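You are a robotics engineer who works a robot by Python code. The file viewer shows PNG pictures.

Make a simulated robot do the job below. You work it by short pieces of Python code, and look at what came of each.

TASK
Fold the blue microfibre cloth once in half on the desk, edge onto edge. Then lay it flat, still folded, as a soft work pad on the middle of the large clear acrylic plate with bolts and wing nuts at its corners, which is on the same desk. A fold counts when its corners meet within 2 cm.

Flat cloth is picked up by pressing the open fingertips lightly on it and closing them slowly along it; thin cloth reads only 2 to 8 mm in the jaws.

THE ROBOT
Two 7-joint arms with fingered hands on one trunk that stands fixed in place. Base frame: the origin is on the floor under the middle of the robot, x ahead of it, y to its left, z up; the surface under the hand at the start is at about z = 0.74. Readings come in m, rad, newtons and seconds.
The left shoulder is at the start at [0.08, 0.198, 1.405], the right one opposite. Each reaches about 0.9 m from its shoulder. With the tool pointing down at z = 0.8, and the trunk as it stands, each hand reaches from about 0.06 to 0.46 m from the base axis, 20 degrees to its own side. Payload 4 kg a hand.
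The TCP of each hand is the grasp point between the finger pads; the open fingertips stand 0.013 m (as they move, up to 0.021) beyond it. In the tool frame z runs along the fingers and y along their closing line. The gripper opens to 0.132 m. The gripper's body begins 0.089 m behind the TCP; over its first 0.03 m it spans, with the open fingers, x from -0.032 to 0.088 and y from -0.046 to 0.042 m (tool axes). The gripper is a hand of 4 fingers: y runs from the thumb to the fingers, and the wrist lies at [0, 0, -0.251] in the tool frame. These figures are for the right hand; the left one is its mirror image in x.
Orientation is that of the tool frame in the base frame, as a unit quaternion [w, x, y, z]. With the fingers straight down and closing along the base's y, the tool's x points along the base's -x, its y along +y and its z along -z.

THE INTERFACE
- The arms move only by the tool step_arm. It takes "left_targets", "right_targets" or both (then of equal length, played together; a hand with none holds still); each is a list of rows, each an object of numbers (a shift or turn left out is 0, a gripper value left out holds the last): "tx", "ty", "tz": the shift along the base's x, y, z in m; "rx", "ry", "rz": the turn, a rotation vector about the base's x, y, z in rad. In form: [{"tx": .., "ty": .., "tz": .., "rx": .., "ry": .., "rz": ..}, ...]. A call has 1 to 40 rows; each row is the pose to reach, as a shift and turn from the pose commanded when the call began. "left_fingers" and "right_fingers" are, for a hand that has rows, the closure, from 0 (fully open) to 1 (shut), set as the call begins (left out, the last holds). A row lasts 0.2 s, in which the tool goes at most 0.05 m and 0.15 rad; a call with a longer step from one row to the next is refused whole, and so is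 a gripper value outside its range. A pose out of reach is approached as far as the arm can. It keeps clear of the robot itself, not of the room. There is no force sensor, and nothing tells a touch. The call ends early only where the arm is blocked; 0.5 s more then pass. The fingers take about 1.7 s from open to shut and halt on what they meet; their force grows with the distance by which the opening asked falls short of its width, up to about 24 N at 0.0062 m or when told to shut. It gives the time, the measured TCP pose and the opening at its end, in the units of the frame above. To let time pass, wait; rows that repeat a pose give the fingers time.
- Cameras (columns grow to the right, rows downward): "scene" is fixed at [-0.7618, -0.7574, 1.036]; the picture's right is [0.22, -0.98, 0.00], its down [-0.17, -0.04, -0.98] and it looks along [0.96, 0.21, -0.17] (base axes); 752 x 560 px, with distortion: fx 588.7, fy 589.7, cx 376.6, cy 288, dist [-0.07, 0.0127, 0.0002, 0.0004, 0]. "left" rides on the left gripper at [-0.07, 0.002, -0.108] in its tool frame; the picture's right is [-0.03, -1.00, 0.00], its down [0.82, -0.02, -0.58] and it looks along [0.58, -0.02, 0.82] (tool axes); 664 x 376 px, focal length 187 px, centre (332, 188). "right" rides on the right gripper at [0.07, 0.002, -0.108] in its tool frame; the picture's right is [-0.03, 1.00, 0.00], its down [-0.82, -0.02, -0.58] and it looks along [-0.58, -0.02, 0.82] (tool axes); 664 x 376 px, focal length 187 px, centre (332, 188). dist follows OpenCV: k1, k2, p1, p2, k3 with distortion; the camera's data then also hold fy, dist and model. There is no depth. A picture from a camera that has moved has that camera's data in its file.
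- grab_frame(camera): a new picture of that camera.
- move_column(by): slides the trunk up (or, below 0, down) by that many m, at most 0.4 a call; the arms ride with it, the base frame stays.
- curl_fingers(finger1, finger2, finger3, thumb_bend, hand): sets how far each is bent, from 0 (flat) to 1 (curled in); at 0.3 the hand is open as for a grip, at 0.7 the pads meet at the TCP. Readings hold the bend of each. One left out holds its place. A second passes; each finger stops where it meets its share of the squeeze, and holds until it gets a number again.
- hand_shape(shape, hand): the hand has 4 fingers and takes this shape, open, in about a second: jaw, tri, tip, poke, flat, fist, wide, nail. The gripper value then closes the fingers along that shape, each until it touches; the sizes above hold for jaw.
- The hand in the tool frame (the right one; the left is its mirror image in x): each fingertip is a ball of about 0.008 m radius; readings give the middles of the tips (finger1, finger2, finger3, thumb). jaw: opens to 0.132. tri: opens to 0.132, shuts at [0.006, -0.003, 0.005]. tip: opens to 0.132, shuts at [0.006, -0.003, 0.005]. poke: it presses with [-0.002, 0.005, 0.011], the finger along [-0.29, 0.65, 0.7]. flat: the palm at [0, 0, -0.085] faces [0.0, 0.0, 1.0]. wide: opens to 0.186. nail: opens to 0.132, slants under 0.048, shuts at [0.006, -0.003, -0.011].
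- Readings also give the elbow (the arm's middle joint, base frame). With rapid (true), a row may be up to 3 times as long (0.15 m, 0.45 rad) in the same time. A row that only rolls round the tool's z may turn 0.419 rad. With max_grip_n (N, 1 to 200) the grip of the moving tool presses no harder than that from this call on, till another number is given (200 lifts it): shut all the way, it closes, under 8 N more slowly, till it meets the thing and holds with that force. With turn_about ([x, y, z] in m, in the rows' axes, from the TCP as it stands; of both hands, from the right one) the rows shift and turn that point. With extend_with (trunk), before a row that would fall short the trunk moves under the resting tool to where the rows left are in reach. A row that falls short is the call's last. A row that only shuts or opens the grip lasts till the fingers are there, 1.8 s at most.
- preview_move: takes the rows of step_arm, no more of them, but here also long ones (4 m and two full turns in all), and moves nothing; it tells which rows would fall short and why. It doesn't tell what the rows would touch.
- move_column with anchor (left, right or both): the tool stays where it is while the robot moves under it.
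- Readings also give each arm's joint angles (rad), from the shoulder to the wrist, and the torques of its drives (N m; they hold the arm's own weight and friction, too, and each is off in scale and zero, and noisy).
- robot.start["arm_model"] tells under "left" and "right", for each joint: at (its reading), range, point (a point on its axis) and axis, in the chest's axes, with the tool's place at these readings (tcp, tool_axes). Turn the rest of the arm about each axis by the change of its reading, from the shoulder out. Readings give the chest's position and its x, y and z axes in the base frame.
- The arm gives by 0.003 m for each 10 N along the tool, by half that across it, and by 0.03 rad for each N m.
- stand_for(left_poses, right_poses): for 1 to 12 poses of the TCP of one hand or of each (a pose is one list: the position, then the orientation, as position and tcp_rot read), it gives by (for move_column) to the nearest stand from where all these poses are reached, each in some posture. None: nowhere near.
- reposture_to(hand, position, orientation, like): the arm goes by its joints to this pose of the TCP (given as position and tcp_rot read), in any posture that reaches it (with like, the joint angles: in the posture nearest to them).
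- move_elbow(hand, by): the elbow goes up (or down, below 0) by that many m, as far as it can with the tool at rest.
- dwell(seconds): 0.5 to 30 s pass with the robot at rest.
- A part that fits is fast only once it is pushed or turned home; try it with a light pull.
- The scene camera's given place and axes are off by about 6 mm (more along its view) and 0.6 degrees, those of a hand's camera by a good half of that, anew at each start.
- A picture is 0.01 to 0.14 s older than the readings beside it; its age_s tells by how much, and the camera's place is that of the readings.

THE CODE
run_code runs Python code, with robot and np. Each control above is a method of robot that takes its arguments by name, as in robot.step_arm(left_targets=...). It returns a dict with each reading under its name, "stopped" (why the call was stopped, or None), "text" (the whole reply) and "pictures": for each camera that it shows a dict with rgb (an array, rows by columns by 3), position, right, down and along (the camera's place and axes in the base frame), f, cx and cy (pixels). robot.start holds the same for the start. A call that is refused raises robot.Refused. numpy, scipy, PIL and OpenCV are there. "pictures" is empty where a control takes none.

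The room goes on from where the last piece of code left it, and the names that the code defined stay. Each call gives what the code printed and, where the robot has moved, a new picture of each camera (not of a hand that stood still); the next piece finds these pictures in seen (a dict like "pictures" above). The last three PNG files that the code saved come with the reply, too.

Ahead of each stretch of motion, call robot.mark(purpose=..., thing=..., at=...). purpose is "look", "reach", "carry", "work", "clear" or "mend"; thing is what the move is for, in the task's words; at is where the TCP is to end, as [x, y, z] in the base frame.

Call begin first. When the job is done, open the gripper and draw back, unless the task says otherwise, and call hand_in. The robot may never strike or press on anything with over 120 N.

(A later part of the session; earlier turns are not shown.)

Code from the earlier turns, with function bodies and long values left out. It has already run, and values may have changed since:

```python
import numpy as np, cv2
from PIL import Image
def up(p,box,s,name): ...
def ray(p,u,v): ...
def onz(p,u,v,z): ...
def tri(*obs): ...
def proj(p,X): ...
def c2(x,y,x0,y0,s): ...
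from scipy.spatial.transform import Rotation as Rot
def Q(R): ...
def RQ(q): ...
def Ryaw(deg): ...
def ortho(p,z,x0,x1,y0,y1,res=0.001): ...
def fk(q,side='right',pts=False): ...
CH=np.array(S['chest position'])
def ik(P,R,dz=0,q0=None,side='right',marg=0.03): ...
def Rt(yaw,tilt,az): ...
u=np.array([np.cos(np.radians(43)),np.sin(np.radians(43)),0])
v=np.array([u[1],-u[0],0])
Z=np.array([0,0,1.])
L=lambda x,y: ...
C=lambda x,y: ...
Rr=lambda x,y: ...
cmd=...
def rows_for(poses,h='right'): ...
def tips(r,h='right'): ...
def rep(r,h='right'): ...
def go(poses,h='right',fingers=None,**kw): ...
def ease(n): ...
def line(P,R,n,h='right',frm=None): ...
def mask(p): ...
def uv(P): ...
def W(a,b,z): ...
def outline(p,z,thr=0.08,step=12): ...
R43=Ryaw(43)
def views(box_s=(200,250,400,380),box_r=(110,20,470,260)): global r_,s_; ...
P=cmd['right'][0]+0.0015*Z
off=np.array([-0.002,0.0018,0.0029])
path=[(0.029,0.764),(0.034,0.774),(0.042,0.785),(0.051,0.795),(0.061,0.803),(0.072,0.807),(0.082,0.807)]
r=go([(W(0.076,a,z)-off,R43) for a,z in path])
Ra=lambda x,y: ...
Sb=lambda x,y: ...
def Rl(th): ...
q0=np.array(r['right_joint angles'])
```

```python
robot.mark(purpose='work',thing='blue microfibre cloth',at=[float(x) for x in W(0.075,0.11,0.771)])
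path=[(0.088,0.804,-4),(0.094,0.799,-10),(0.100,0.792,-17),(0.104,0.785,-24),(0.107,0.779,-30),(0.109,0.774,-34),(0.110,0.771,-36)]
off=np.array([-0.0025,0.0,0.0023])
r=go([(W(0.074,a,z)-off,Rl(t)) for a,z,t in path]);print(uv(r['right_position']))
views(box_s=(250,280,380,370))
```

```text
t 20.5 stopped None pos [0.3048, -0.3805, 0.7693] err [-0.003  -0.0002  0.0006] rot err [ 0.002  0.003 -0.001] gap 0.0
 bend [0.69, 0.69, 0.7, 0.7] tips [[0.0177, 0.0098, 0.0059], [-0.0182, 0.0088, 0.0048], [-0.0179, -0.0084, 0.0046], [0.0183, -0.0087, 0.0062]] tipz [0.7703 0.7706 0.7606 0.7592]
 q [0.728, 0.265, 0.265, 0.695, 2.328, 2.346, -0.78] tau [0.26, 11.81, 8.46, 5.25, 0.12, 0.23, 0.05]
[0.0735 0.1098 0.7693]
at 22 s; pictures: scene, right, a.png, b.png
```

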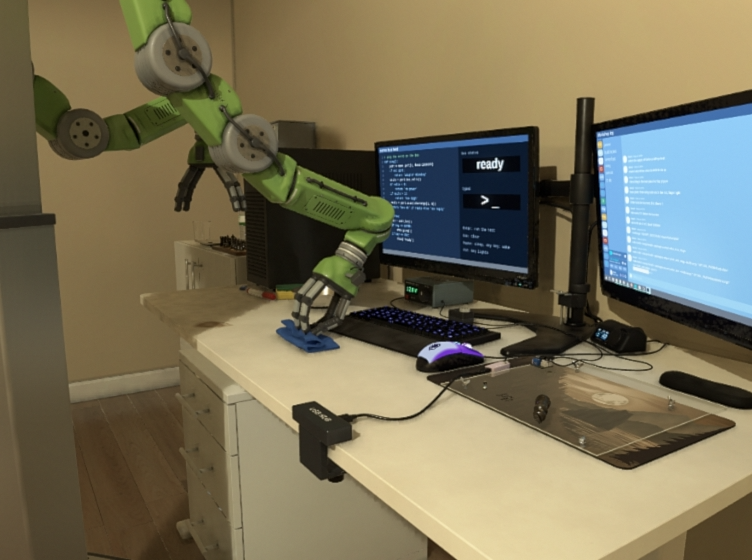

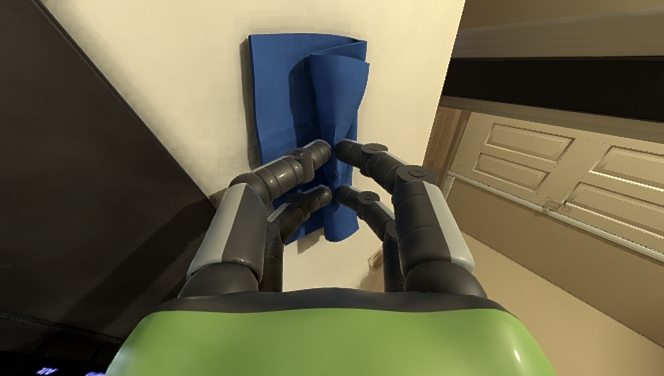

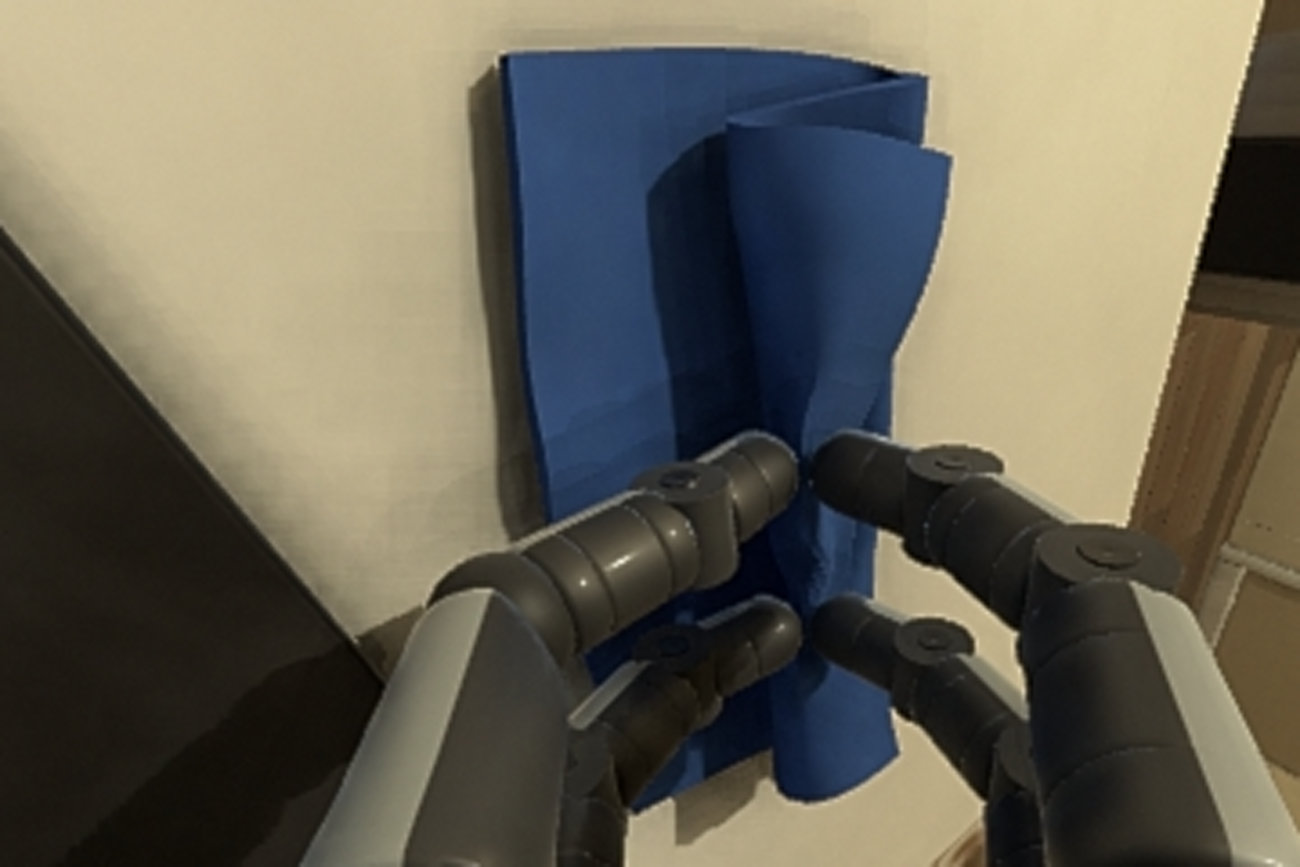

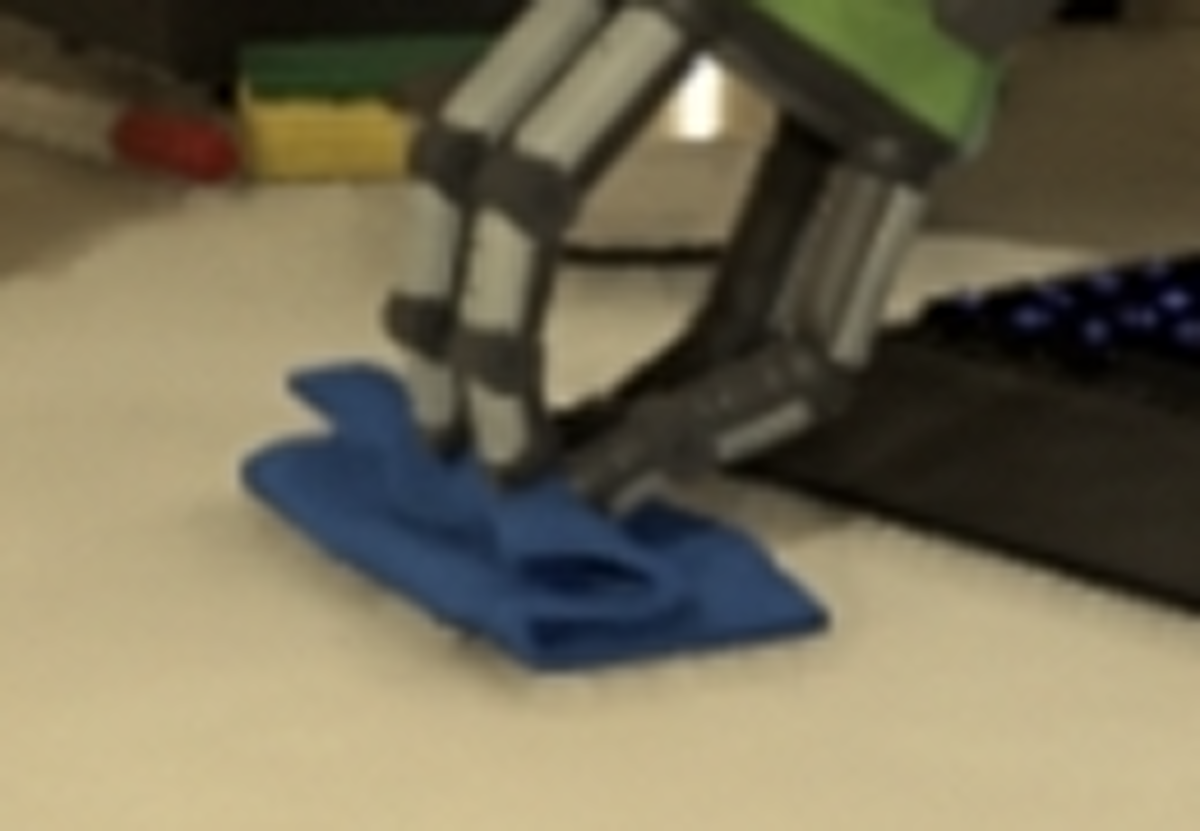

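```python
Sb=lambda x,y:c2(x,y,250,280,1200/130)
for n,a,b in (('A',(951,157),(505,555)),('crest',(728,122),(680,585)),('fold',(928,76),(520,635)),('D',(503,57),(828,618)),('B',(899,752),(288,381)),('foldB',(860,720),(243,472))):
    X,e=tri((r_,*Ra(*a)),(s_,*Sb(*b)));print(n,uv(X),e)
print('C',uv(onz(r_,*Ra(632,812),0.738)),'D',uv(onz(r_,*Ra(503,57),0.738)))
up(r_,(280,25,400,165),8,'a.png')
im=cv2.resize(r_['rgb'][140:260,270:390],None,fx=9,fy=9,interpolation=cv2.INTER_CUBIC);Image.fromarray((255*(im/255.)**0.6).astype('u1')).save('b.png')
```

```text
A [0.0081 0.0713 0.7574] [0.0033, 0.0033]
crest [0.0027 0.1076 0.7462] [0.0022, 0.0022]
fold [-0.0042  0.0676  0.7451] [0.0046, 0.0046]
D [-0.0052  0.1367  0.7366] [0.0021, 0.0021]
B [0.1435 0.0795 0.7649] [0.003, 0.003]
foldB [0.1546 0.0728 0.7418] [0.0021, 0.0021]
C [0.1492 0.1447 0.738 ] D [-0.0041  0.1352  0.738 ]
at 22 s; pictures: a.png, b.png
```

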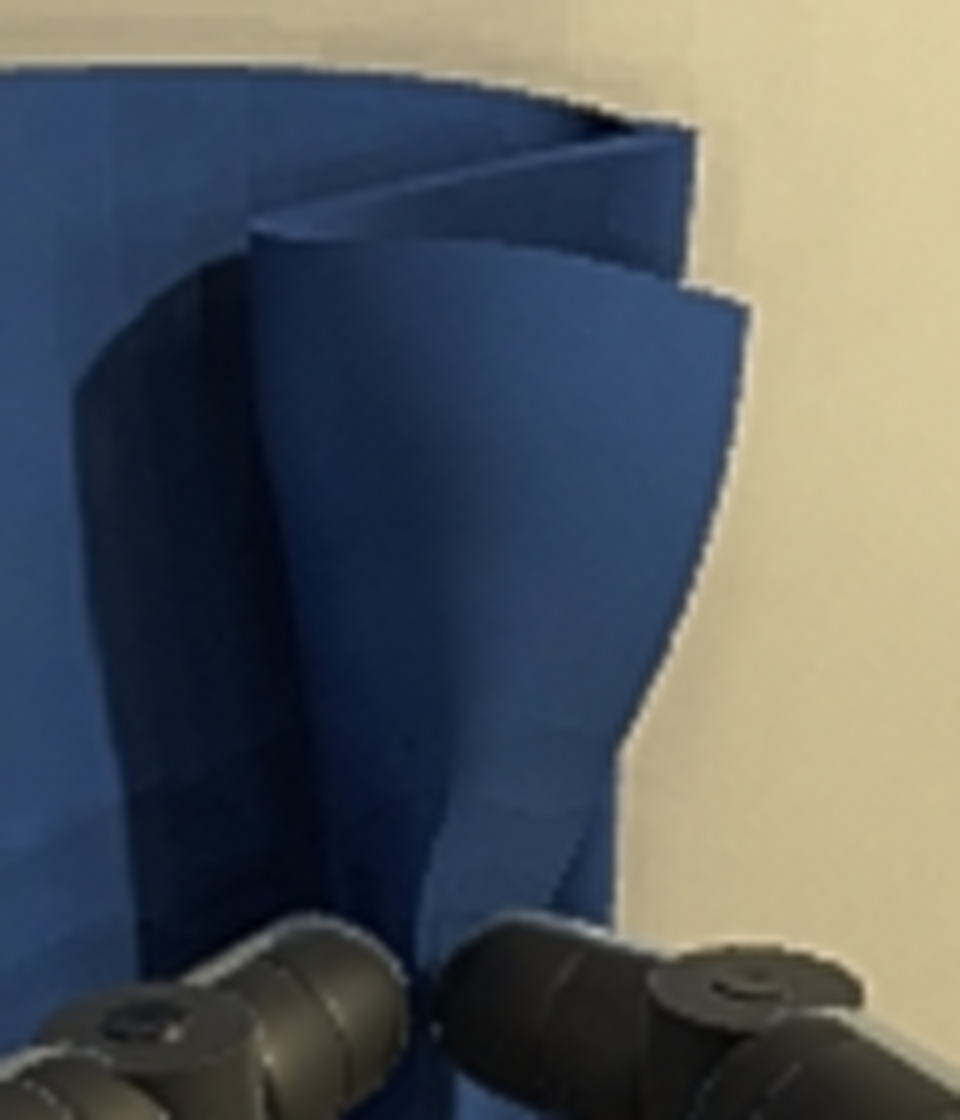

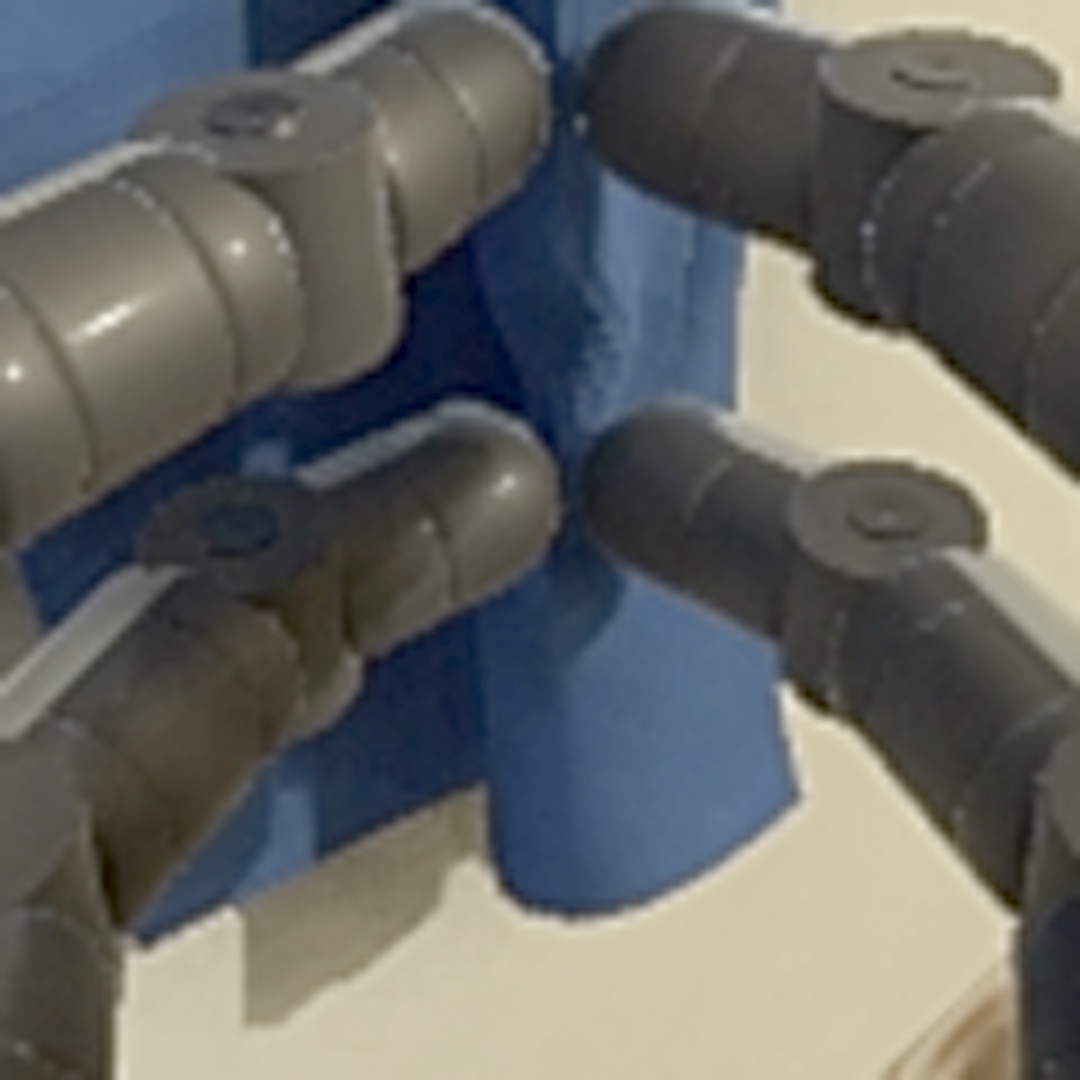

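```python
robot.mark(purpose='clear',thing='blue microfibre cloth',at=[float(x) for x in W(0.075,0.13,0.795)])
path=[(0.114,0.777,-35),(0.119,0.782,-33),(0.124,0.787,-30),(0.128,0.791,-27),(0.131,0.795,-24)]
r=go([(W(0.074,a,z)-off,Rl(t)) for a,z,t in path],fingers=0.55);print(uv(r['right_position']))
views(box_s=(250,280,380,370))
```

```text
t 25.2 stopped None pos [0.321, -0.3961, 0.7943] err [-0.0012 -0.0005  0.0016] rot err [ 0.006 -0.001  0.   ] gap 0.0595
 bend [0.52, 0.52, 0.52, 0.52] tips [[0.0178, 0.0376, 0.0047], [-0.0187, 0.0384, 0.0051], [-0.0176, -0.0391, 0.0062], [0.0182, -0.038, 0.0052]] tipz [0.8054 0.8055 0.7727 0.7739]
 q [0.724, 0.03, 0.44, 0.972, 2.302, 2.365, -0.784] tau [-0.38, 10.98, 8.96, 5.53, -0.05, 0.24, -0.04]
[0.0747 0.1322 0.7943]
at 25 s; pictures: scene, right, a.png, b.png
```

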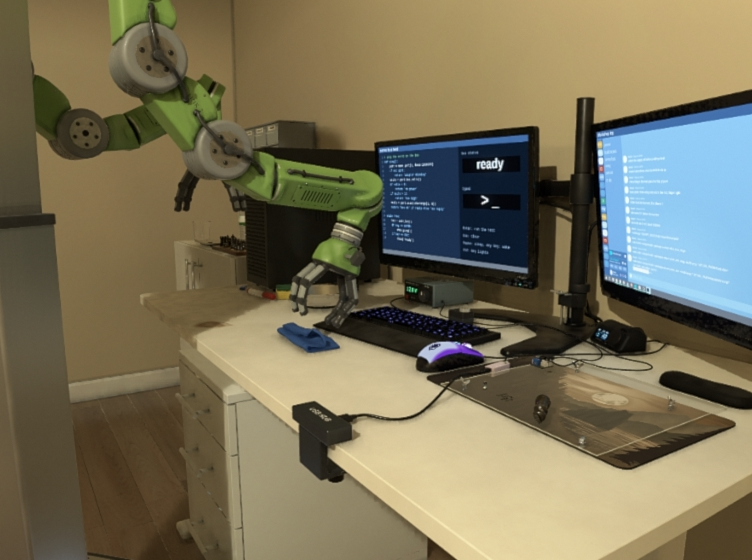

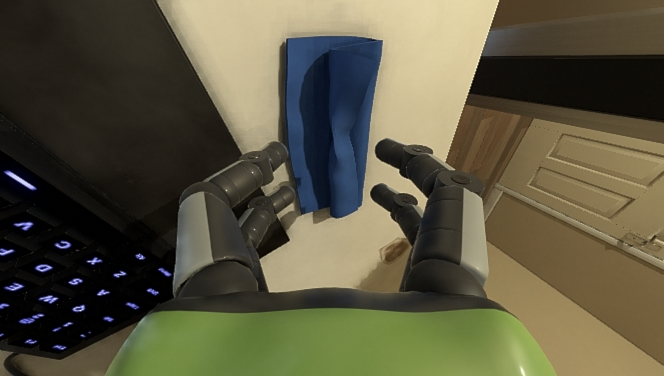

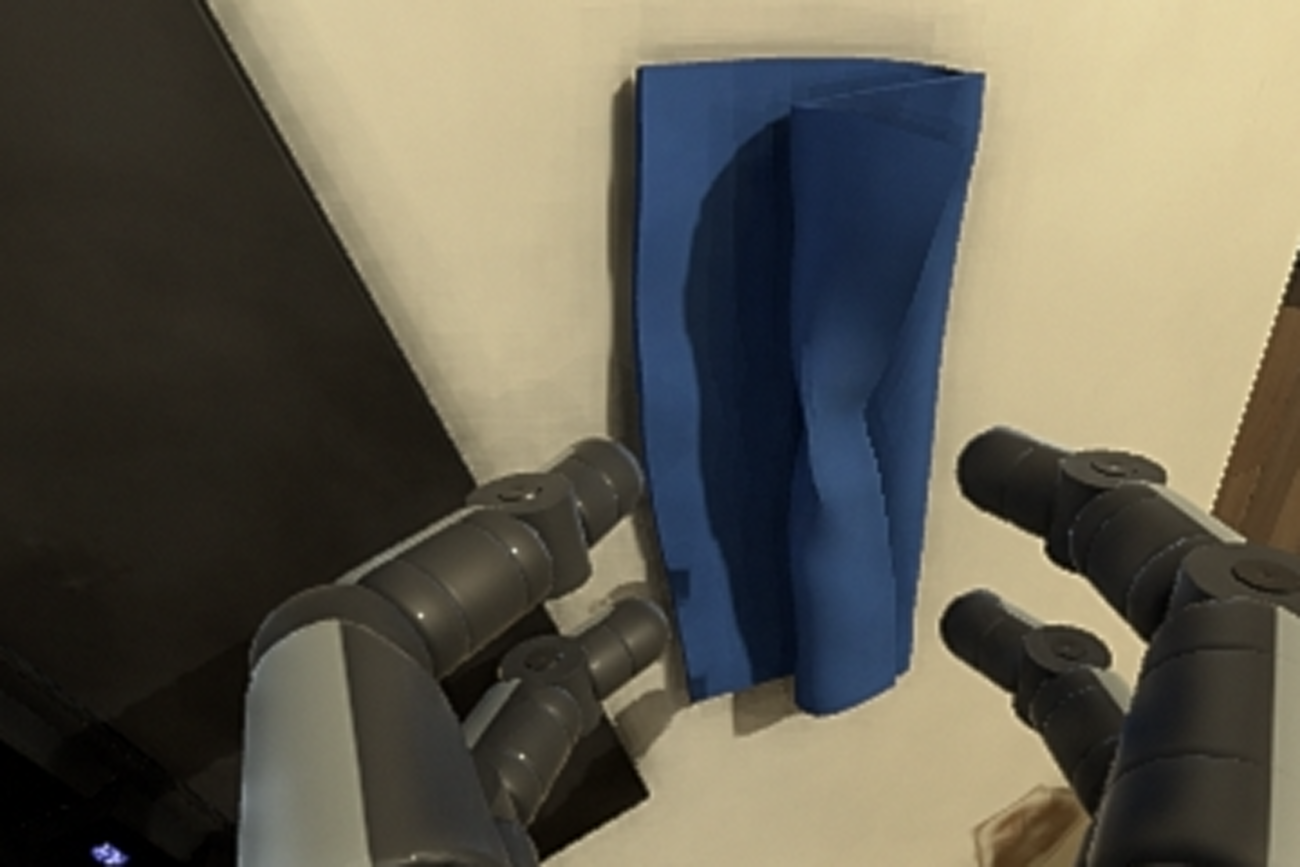

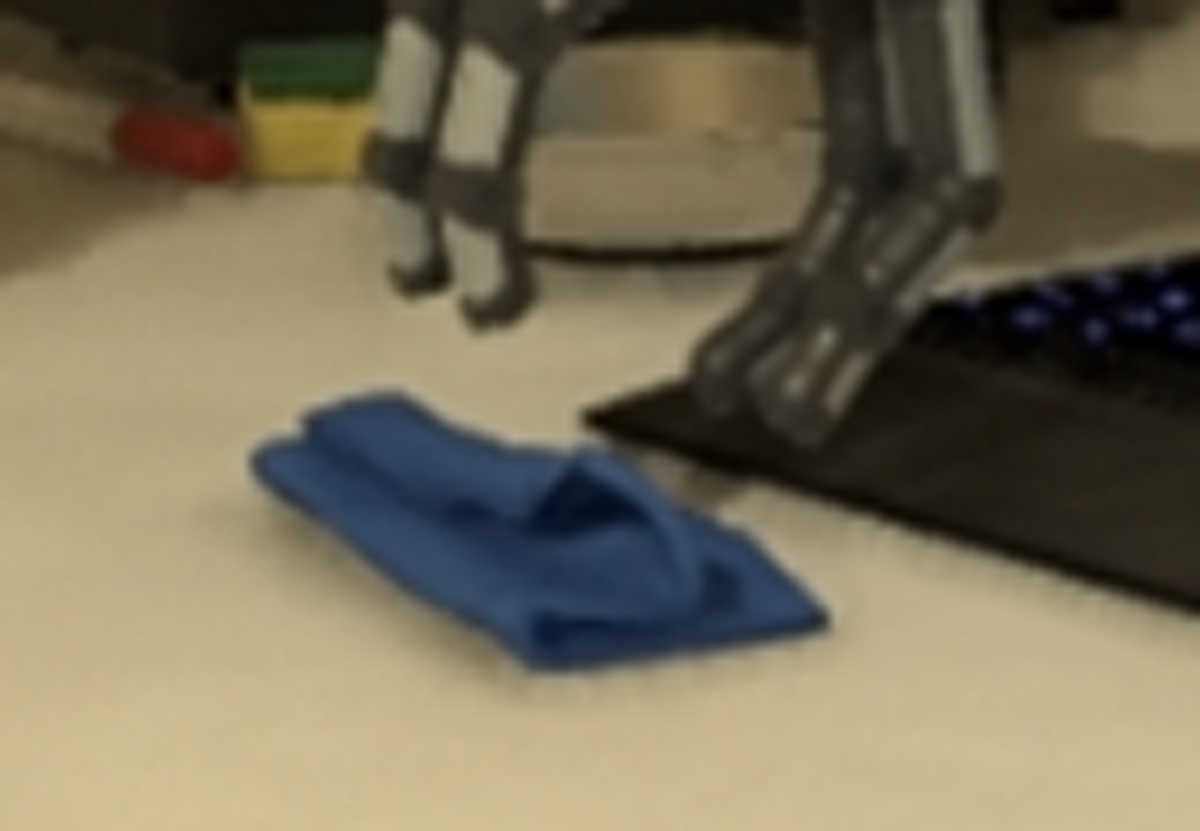

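```python
views(box_s=(250,280,380,370),box_r=(230,20,450,240))
```

```text
at 25 s; pictures: a.png, b.png
```

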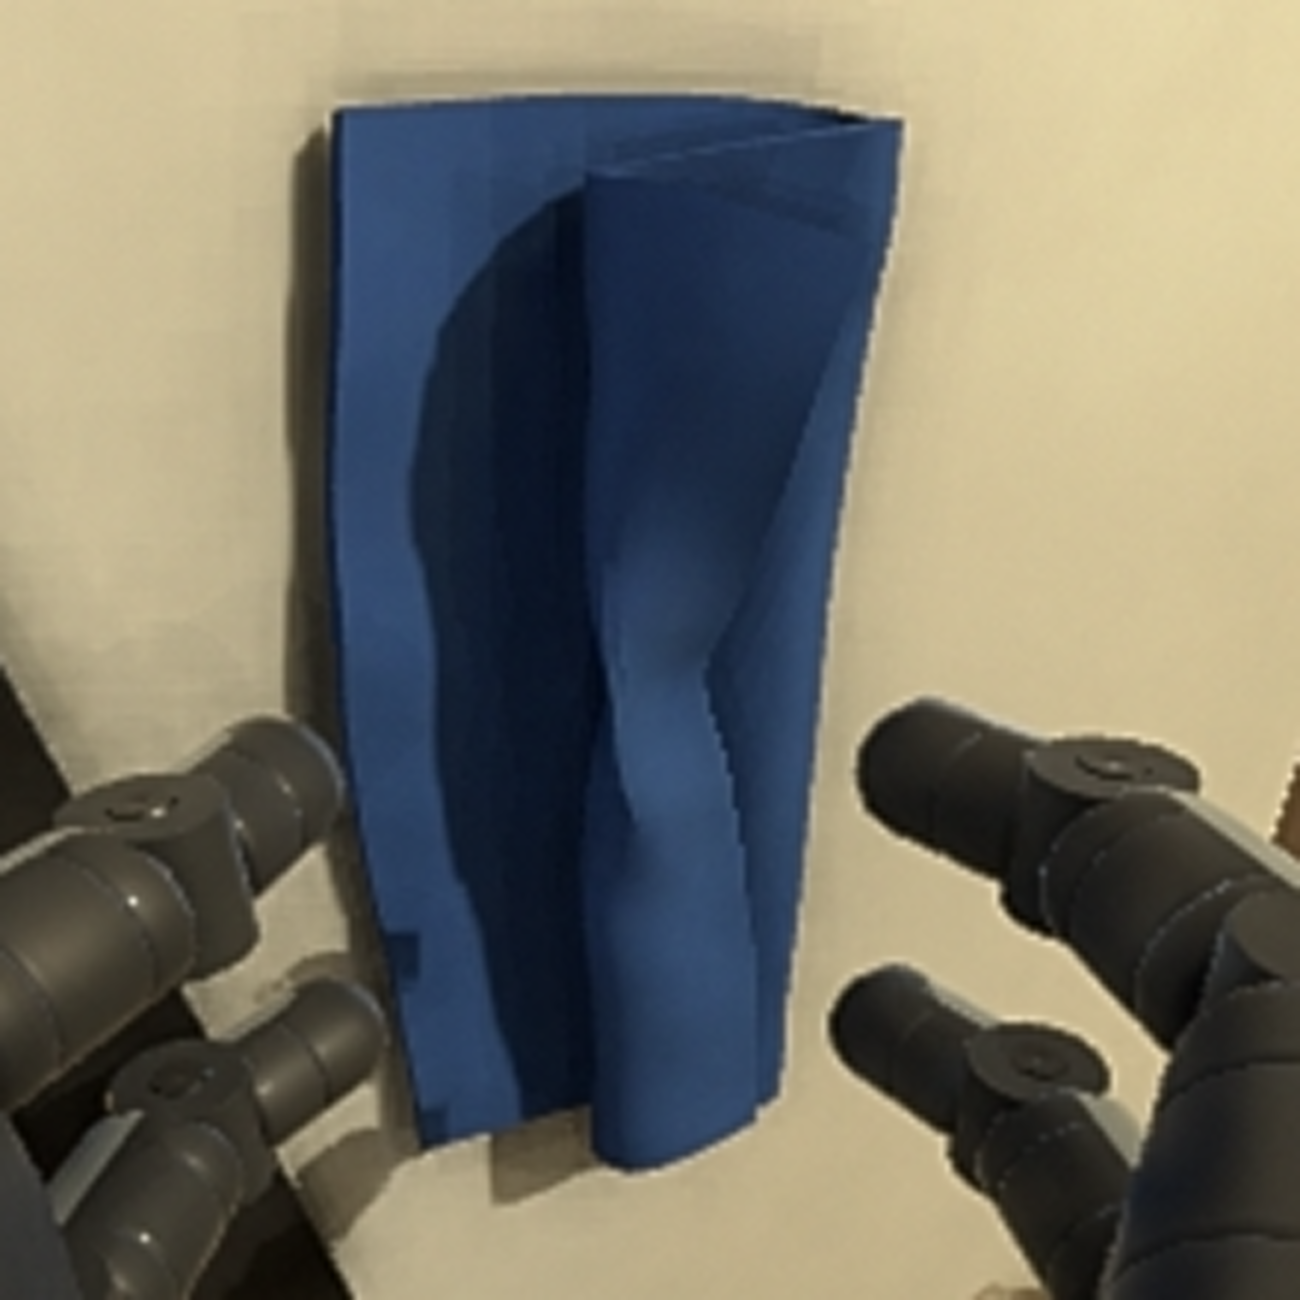

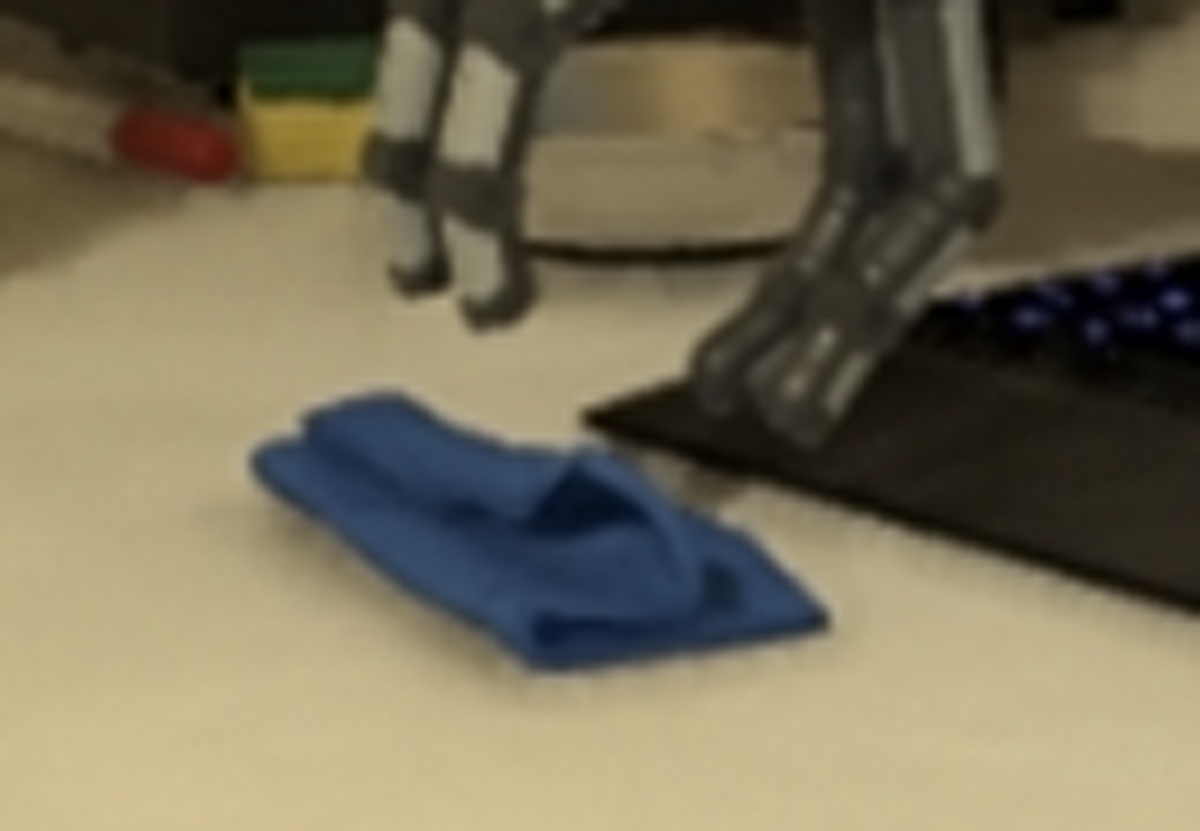

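```python
Ra=lambda x,y:c2(x,y,230,20,1300/220)
for n,a,b in (('peak',(706,675),(583,455)),('crest',(585,175),(703,595)),('fold',(903,120),(520,635)),('D',(333,112),(828,618)),('B',(757,1115),(303,418)),('foldB',(778,1095),(250,462)),('crestB',(600,1150),(400,397)),('A?',(865,255),(540,565)),('A?',(865,255),(560,590))):
    X,e=tri((r_,*Ra(*a)),(s_,*Sb(*b)));print(n,uv(X),e)
# epipolar lines of right-camera edge points in the scene picture
im=cv2.resize(s_['rgb'][305:360,268:348],None,fx=16,fy=16,interpolation=cv2.INTER_CUBIC)
im=(255*np.clip(im/140.,0,1)).astype('u1');im0=im.copy()
for a,col in (((865,255),(255,0,0)),((790,460),(0,255,0)),((706,675),(255,255,0)),((745,850),(255,0,255)),((757,1115),(0,255,255))):
    for z in np.arange(0.74,0.781,0.01):
        X=onz(r_,*Ra(*a),z);p=(proj(s_,X)-[268,305]+.5)*16;cv2.circle(im,tuple(int(x) for x in p),4,col,-1)
    print(a,uv(onz(r_,*Ra(*a),0.745)),uv(onz(r_,*Ra(*a),0.765)))
Image.fromarray(im).save('a.png')
im=cv2.resize(r_['rgb'][25:225,270:400],None,fx=6,fy=6,interpolation=cv2.INTER_CUBIC);Image.fromarray((255*np.clip(im/130.,0,1)).astype('u1')).save('b.png')
```

```text
peak [0.0522 0.1067 0.7644] [0.0048, 0.0048]
crest [-0.0005  0.111   0.7442] [0.0022, 0.0022]
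fold [-0.0058  0.0678  0.7442] [0.0032, 0.0032]
D [-0.0063  0.1371  0.7366] [0.0012, 0.0012]
B [0.1476 0.0843 0.7541] [0.0023, 0.0023]
foldB [0.1537 0.0735 0.7444] [0.0027, 0.0027]
crestB [0.1514 0.1125 0.7514] [0.0024, 0.0024]
A? [0.0079 0.0784 0.7538] [0.0032, 0.0032]
A? [0.0065 0.0793 0.7505] [0.0062, 0.0062]
(865, 255) [0.0098 0.0687 0.745 ] [0.009  0.0829 0.765 ]
(790, 460) [0.0339 0.0784 0.745 ] [0.0299 0.0912 0.765 ]
(706, 675) [0.0633 0.0912 0.745 ] [0.0552 0.1023 0.765 ]
(745, 850) [0.0959 0.0824 0.745 ] [0.0834 0.0947 0.765 ]
(757, 1115) [0.1599 0.076  0.745 ] [0.1389 0.0891 0.765 ]
at 25 s; pictures: a.png, b.png
```

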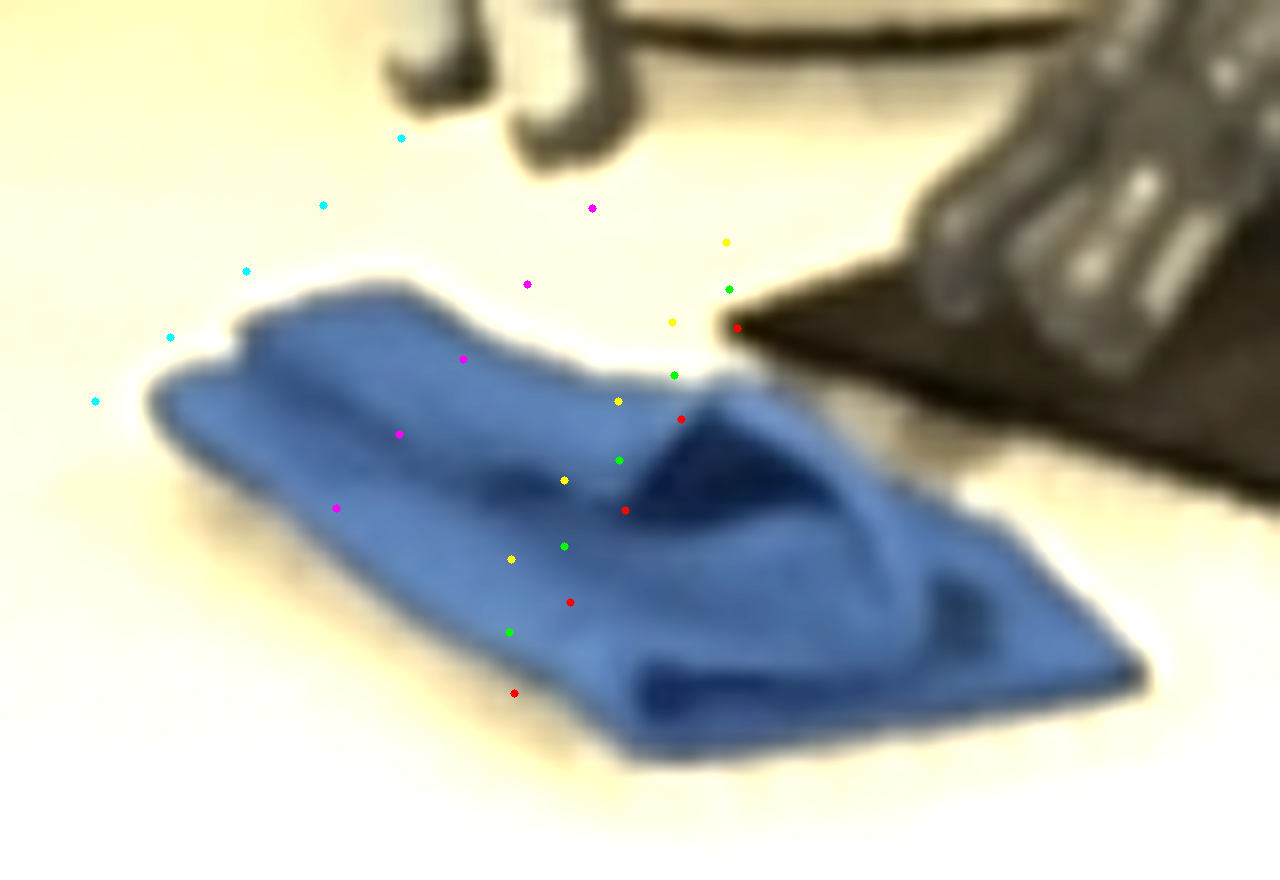

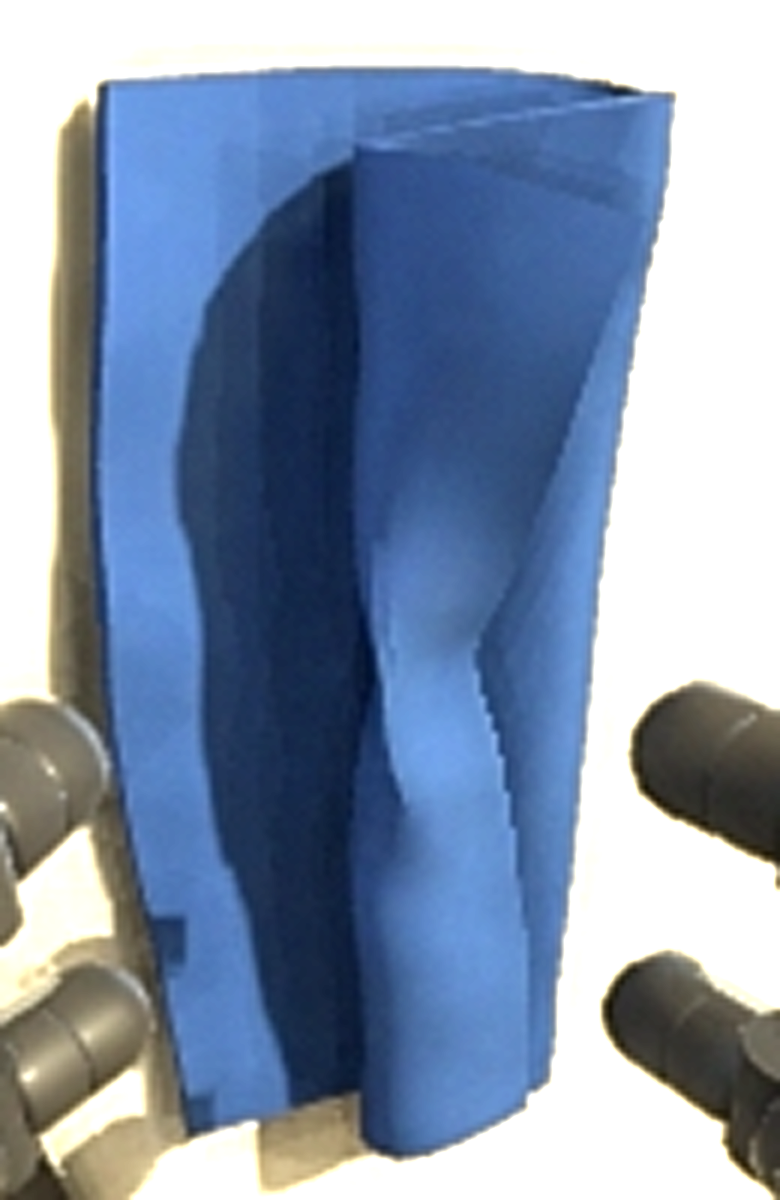

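```python
def tp(a,b,z,th,hy=0.0475,hx=-0.018):
    R=Rl(th);return (W(a,b,z)-R.apply([hx,hy,0.005])-off,R)
off=np.array([-0.002,0.0,0.002])
print(uv(tips(r)))
path=[(0.080,0.086,0.808,-19),(0.060,0.076,0.806,-12),(0.038,0.067,0.798,-5),(0.021,0.061,0.787,2),(0.013,0.061,0.776,8),(0.012,0.068,0.768,12),(0.013,0.078,0.764,14),(0.016,0.089,0.762,14),(0.021,0.100,0.761,14),(0.029,0.110,0.761,14),(0.040,0.117,0.761,14)]
poses=[tp(*p) for p in path]
for (P,R) in poses: print(uv(P+off+R.apply([-0.018,-0.0475,0.005])))
print(robot.preview_move(right_targets=rows_for(poses))['text'])
```

```text
[[0.0568 0.096  0.8054]
 [0.0933 0.0951 0.8055]
 [0.0924 0.1654 0.7727]
 [0.0566 0.1648 0.7739]]
[0.08   0.1758 0.7771]
[0.06   0.1689 0.7862]
[0.038  0.1616 0.7897]
[0.021  0.1559 0.7903]
[0.013  0.1551 0.7892]
[0.012  0.1609 0.7878]
[0.013  0.1702 0.787 ]
[0.016  0.1812 0.785 ]
[0.021  0.1922 0.784 ]
[0.029  0.2022 0.784 ]
[0.04   0.2092 0.784 ]
every row is in reach
right fingertips at the last pose, as now bent (base frame): [[0.266, -0.44, 0.762], [0.292, -0.415, 0.762], [0.342, -0.469, 0.779], [0.316, -0.493, 0.78]]
at 25 s; pictures: scene
```

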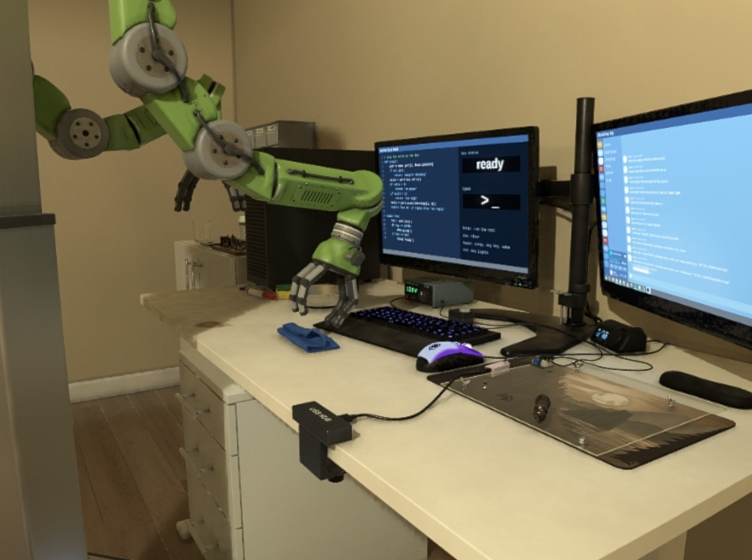

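```python
robot.mark(purpose='mend',thing='blue microfibre cloth',at=[float(x) for x in poses[-1][0]+off])
r=go(poses,fingers=0.4);print(uv(tips(r)))
views(box_s=(250,280,380,370),box_r=(230,40,480,270))
```

```text
t 27.9 stopped None pos [0.3046, -0.4533, 0.7766] err [-0.0001  0.0004  0.0013] rot err [ 0.003  0.007 -0.   ] gap 0.0783
 bend [0.46, 0.46, 0.46, 0.47] tips [[0.0181, 0.0474, 0.004], [-0.0184, 0.0467, 0.0051], [-0.0182, -0.0482, 0.0063], [0.018, -0.0482, 0.0053]] tipz [0.7616 0.7606 0.7818 0.7829]
 q [0.859, -0.361, 0.356, 1.518, 2.709, 1.51, -0.48] tau [0.25, 4.52, 7.2, 6.64, 0.05, -0.18, -0.04]
[[0.0055 0.1178 0.7616]
 [0.042  0.1187 0.7606]
 [0.0419 0.2112 0.7818]
 [0.0057 0.211  0.7829]]
at 28 s; pictures: scene, right, a.png, b.png
```

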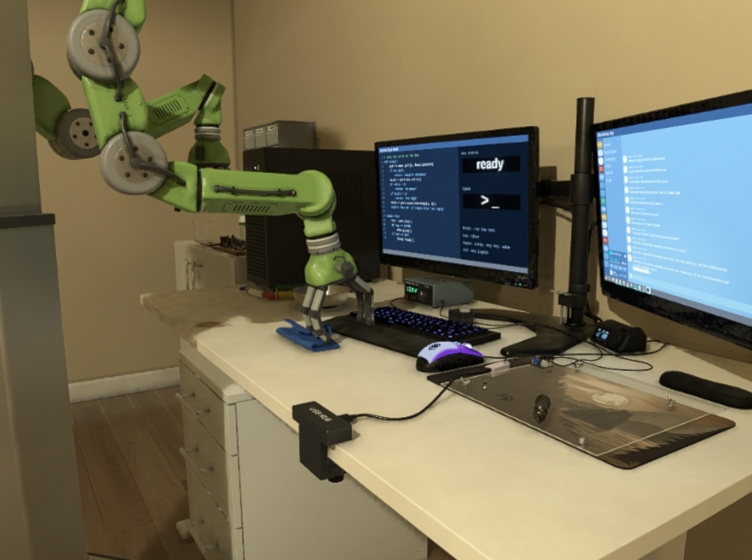

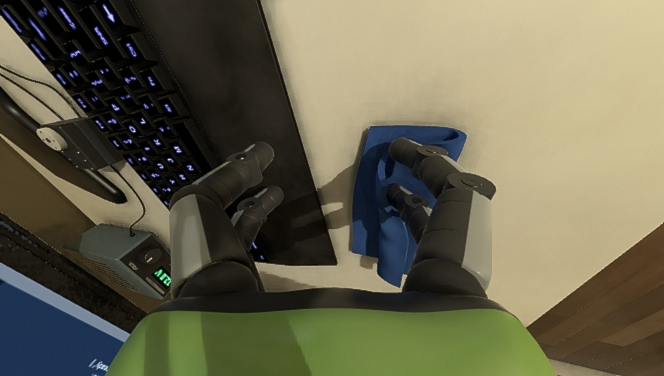

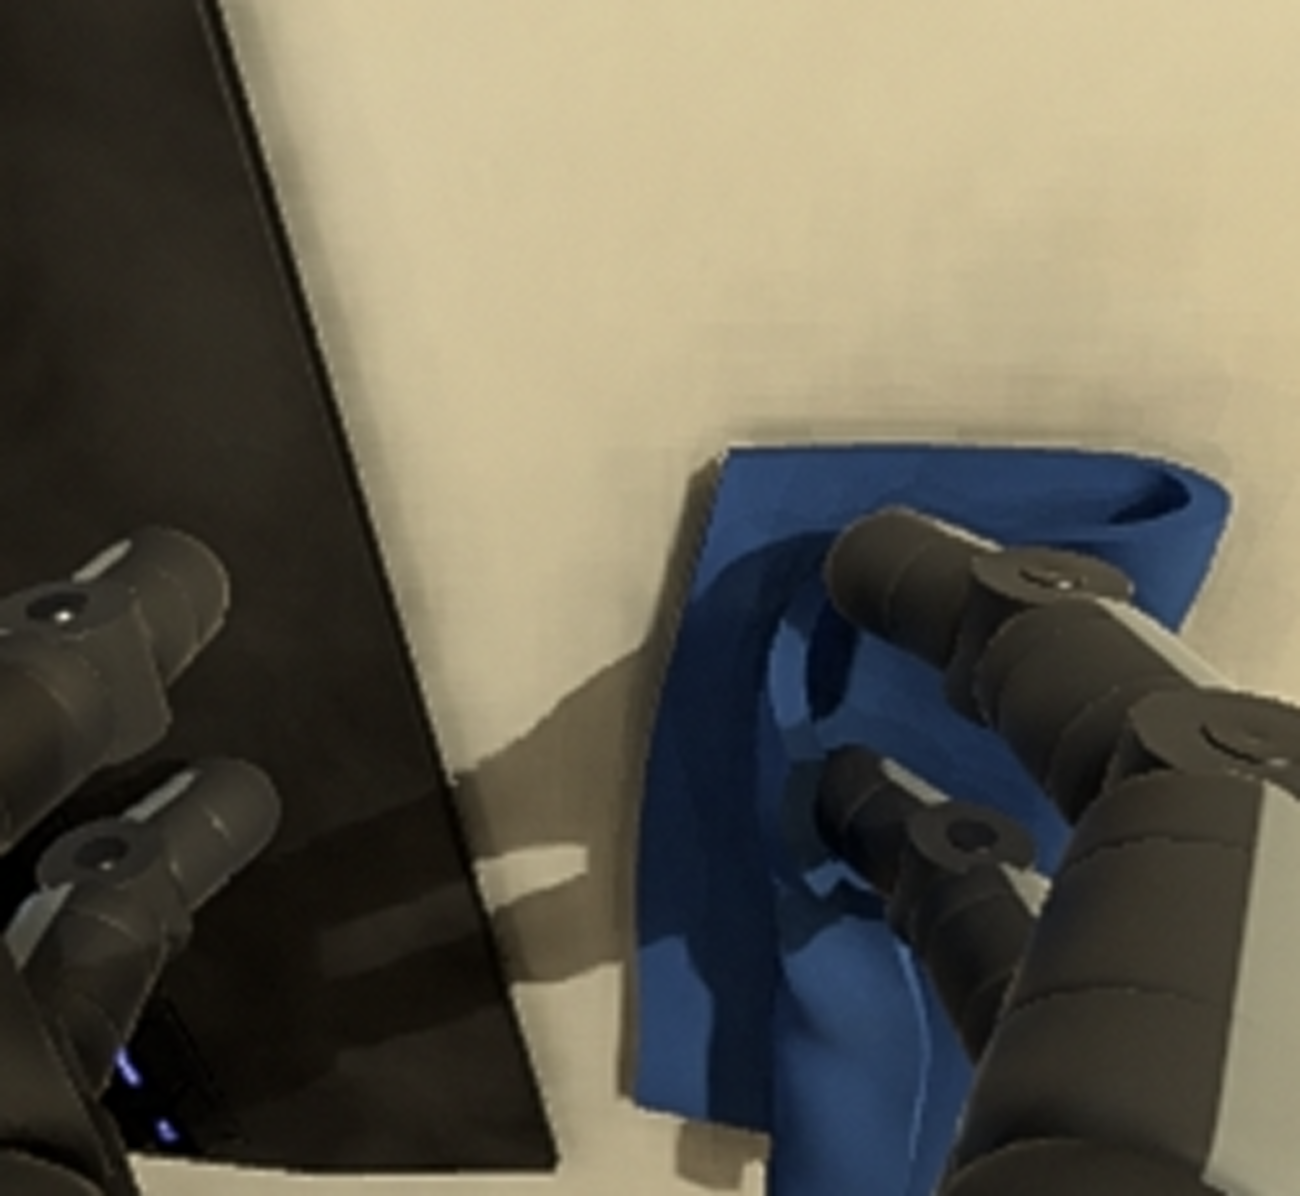

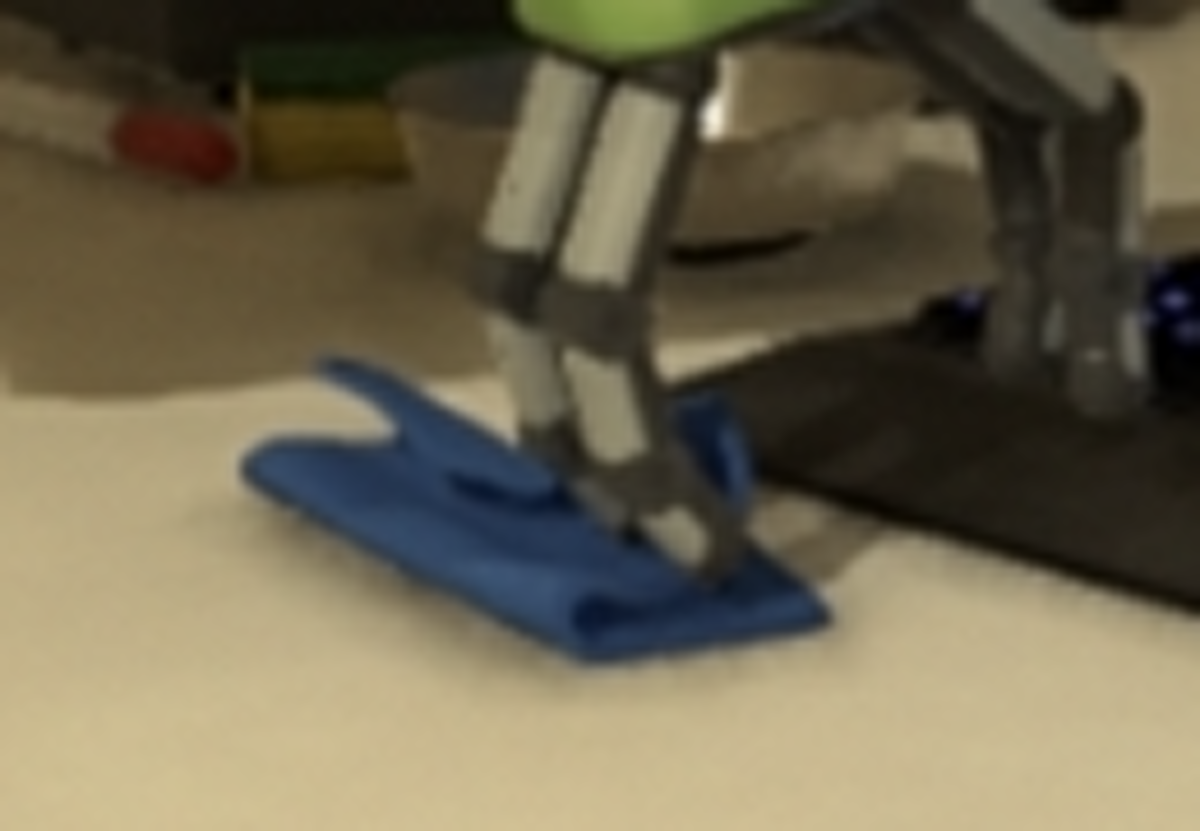

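```python
def enh(p,box,s,name,top=140.):
    x0,y0,x1,y1=box
    im=cv2.resize(p['rgb'][y0:y1,x0:x1],None,fx=s,fy=s,interpolation=cv2.INTER_CUBIC)
    Image.fromarray((255*np.clip(im/top,0,1)**0.8).astype('u1')).save(name)
def avg(cam,n=4):
    ps=[robot.grab_frame(camera=cam)['pictures'][cam] for _ in range(n)]
    p=dict(ps[-1]);p['rgb']=np.mean([q['rgb'] for q in ps],0).round().astype('u1');return p
enh(r_,(335,115,480,300),7,'a.png');enh(s_,(268,305,348,360),16,'b.png')
l_=robot.grab_frame(camera='left')['pictures']['left'];enh(l_,(380,150,500,260),9,'c.png',200.)
Ra=lambda x,y:c2(x,y,230,40,1300/250)
for n,a,b in (('fold',(1230,505),(573,620)),('D',(728,452),(830,618))):
    X,e=tri((r_,*Ra(*a)),(s_,*Sb(*b)));print(n,uv(X),e)
print(uv(onz(r_,*Ra(632,1103),0.737)))
```

```text
fold [-0.0039  0.0806  0.7446] [0.0026, 0.0026]
D [-0.0027  0.141   0.7349] [0.0003, 0.0003]
[0.1509 0.1499 0.737 ]
at 28 s; pictures: a.png, b.png, c.png
```

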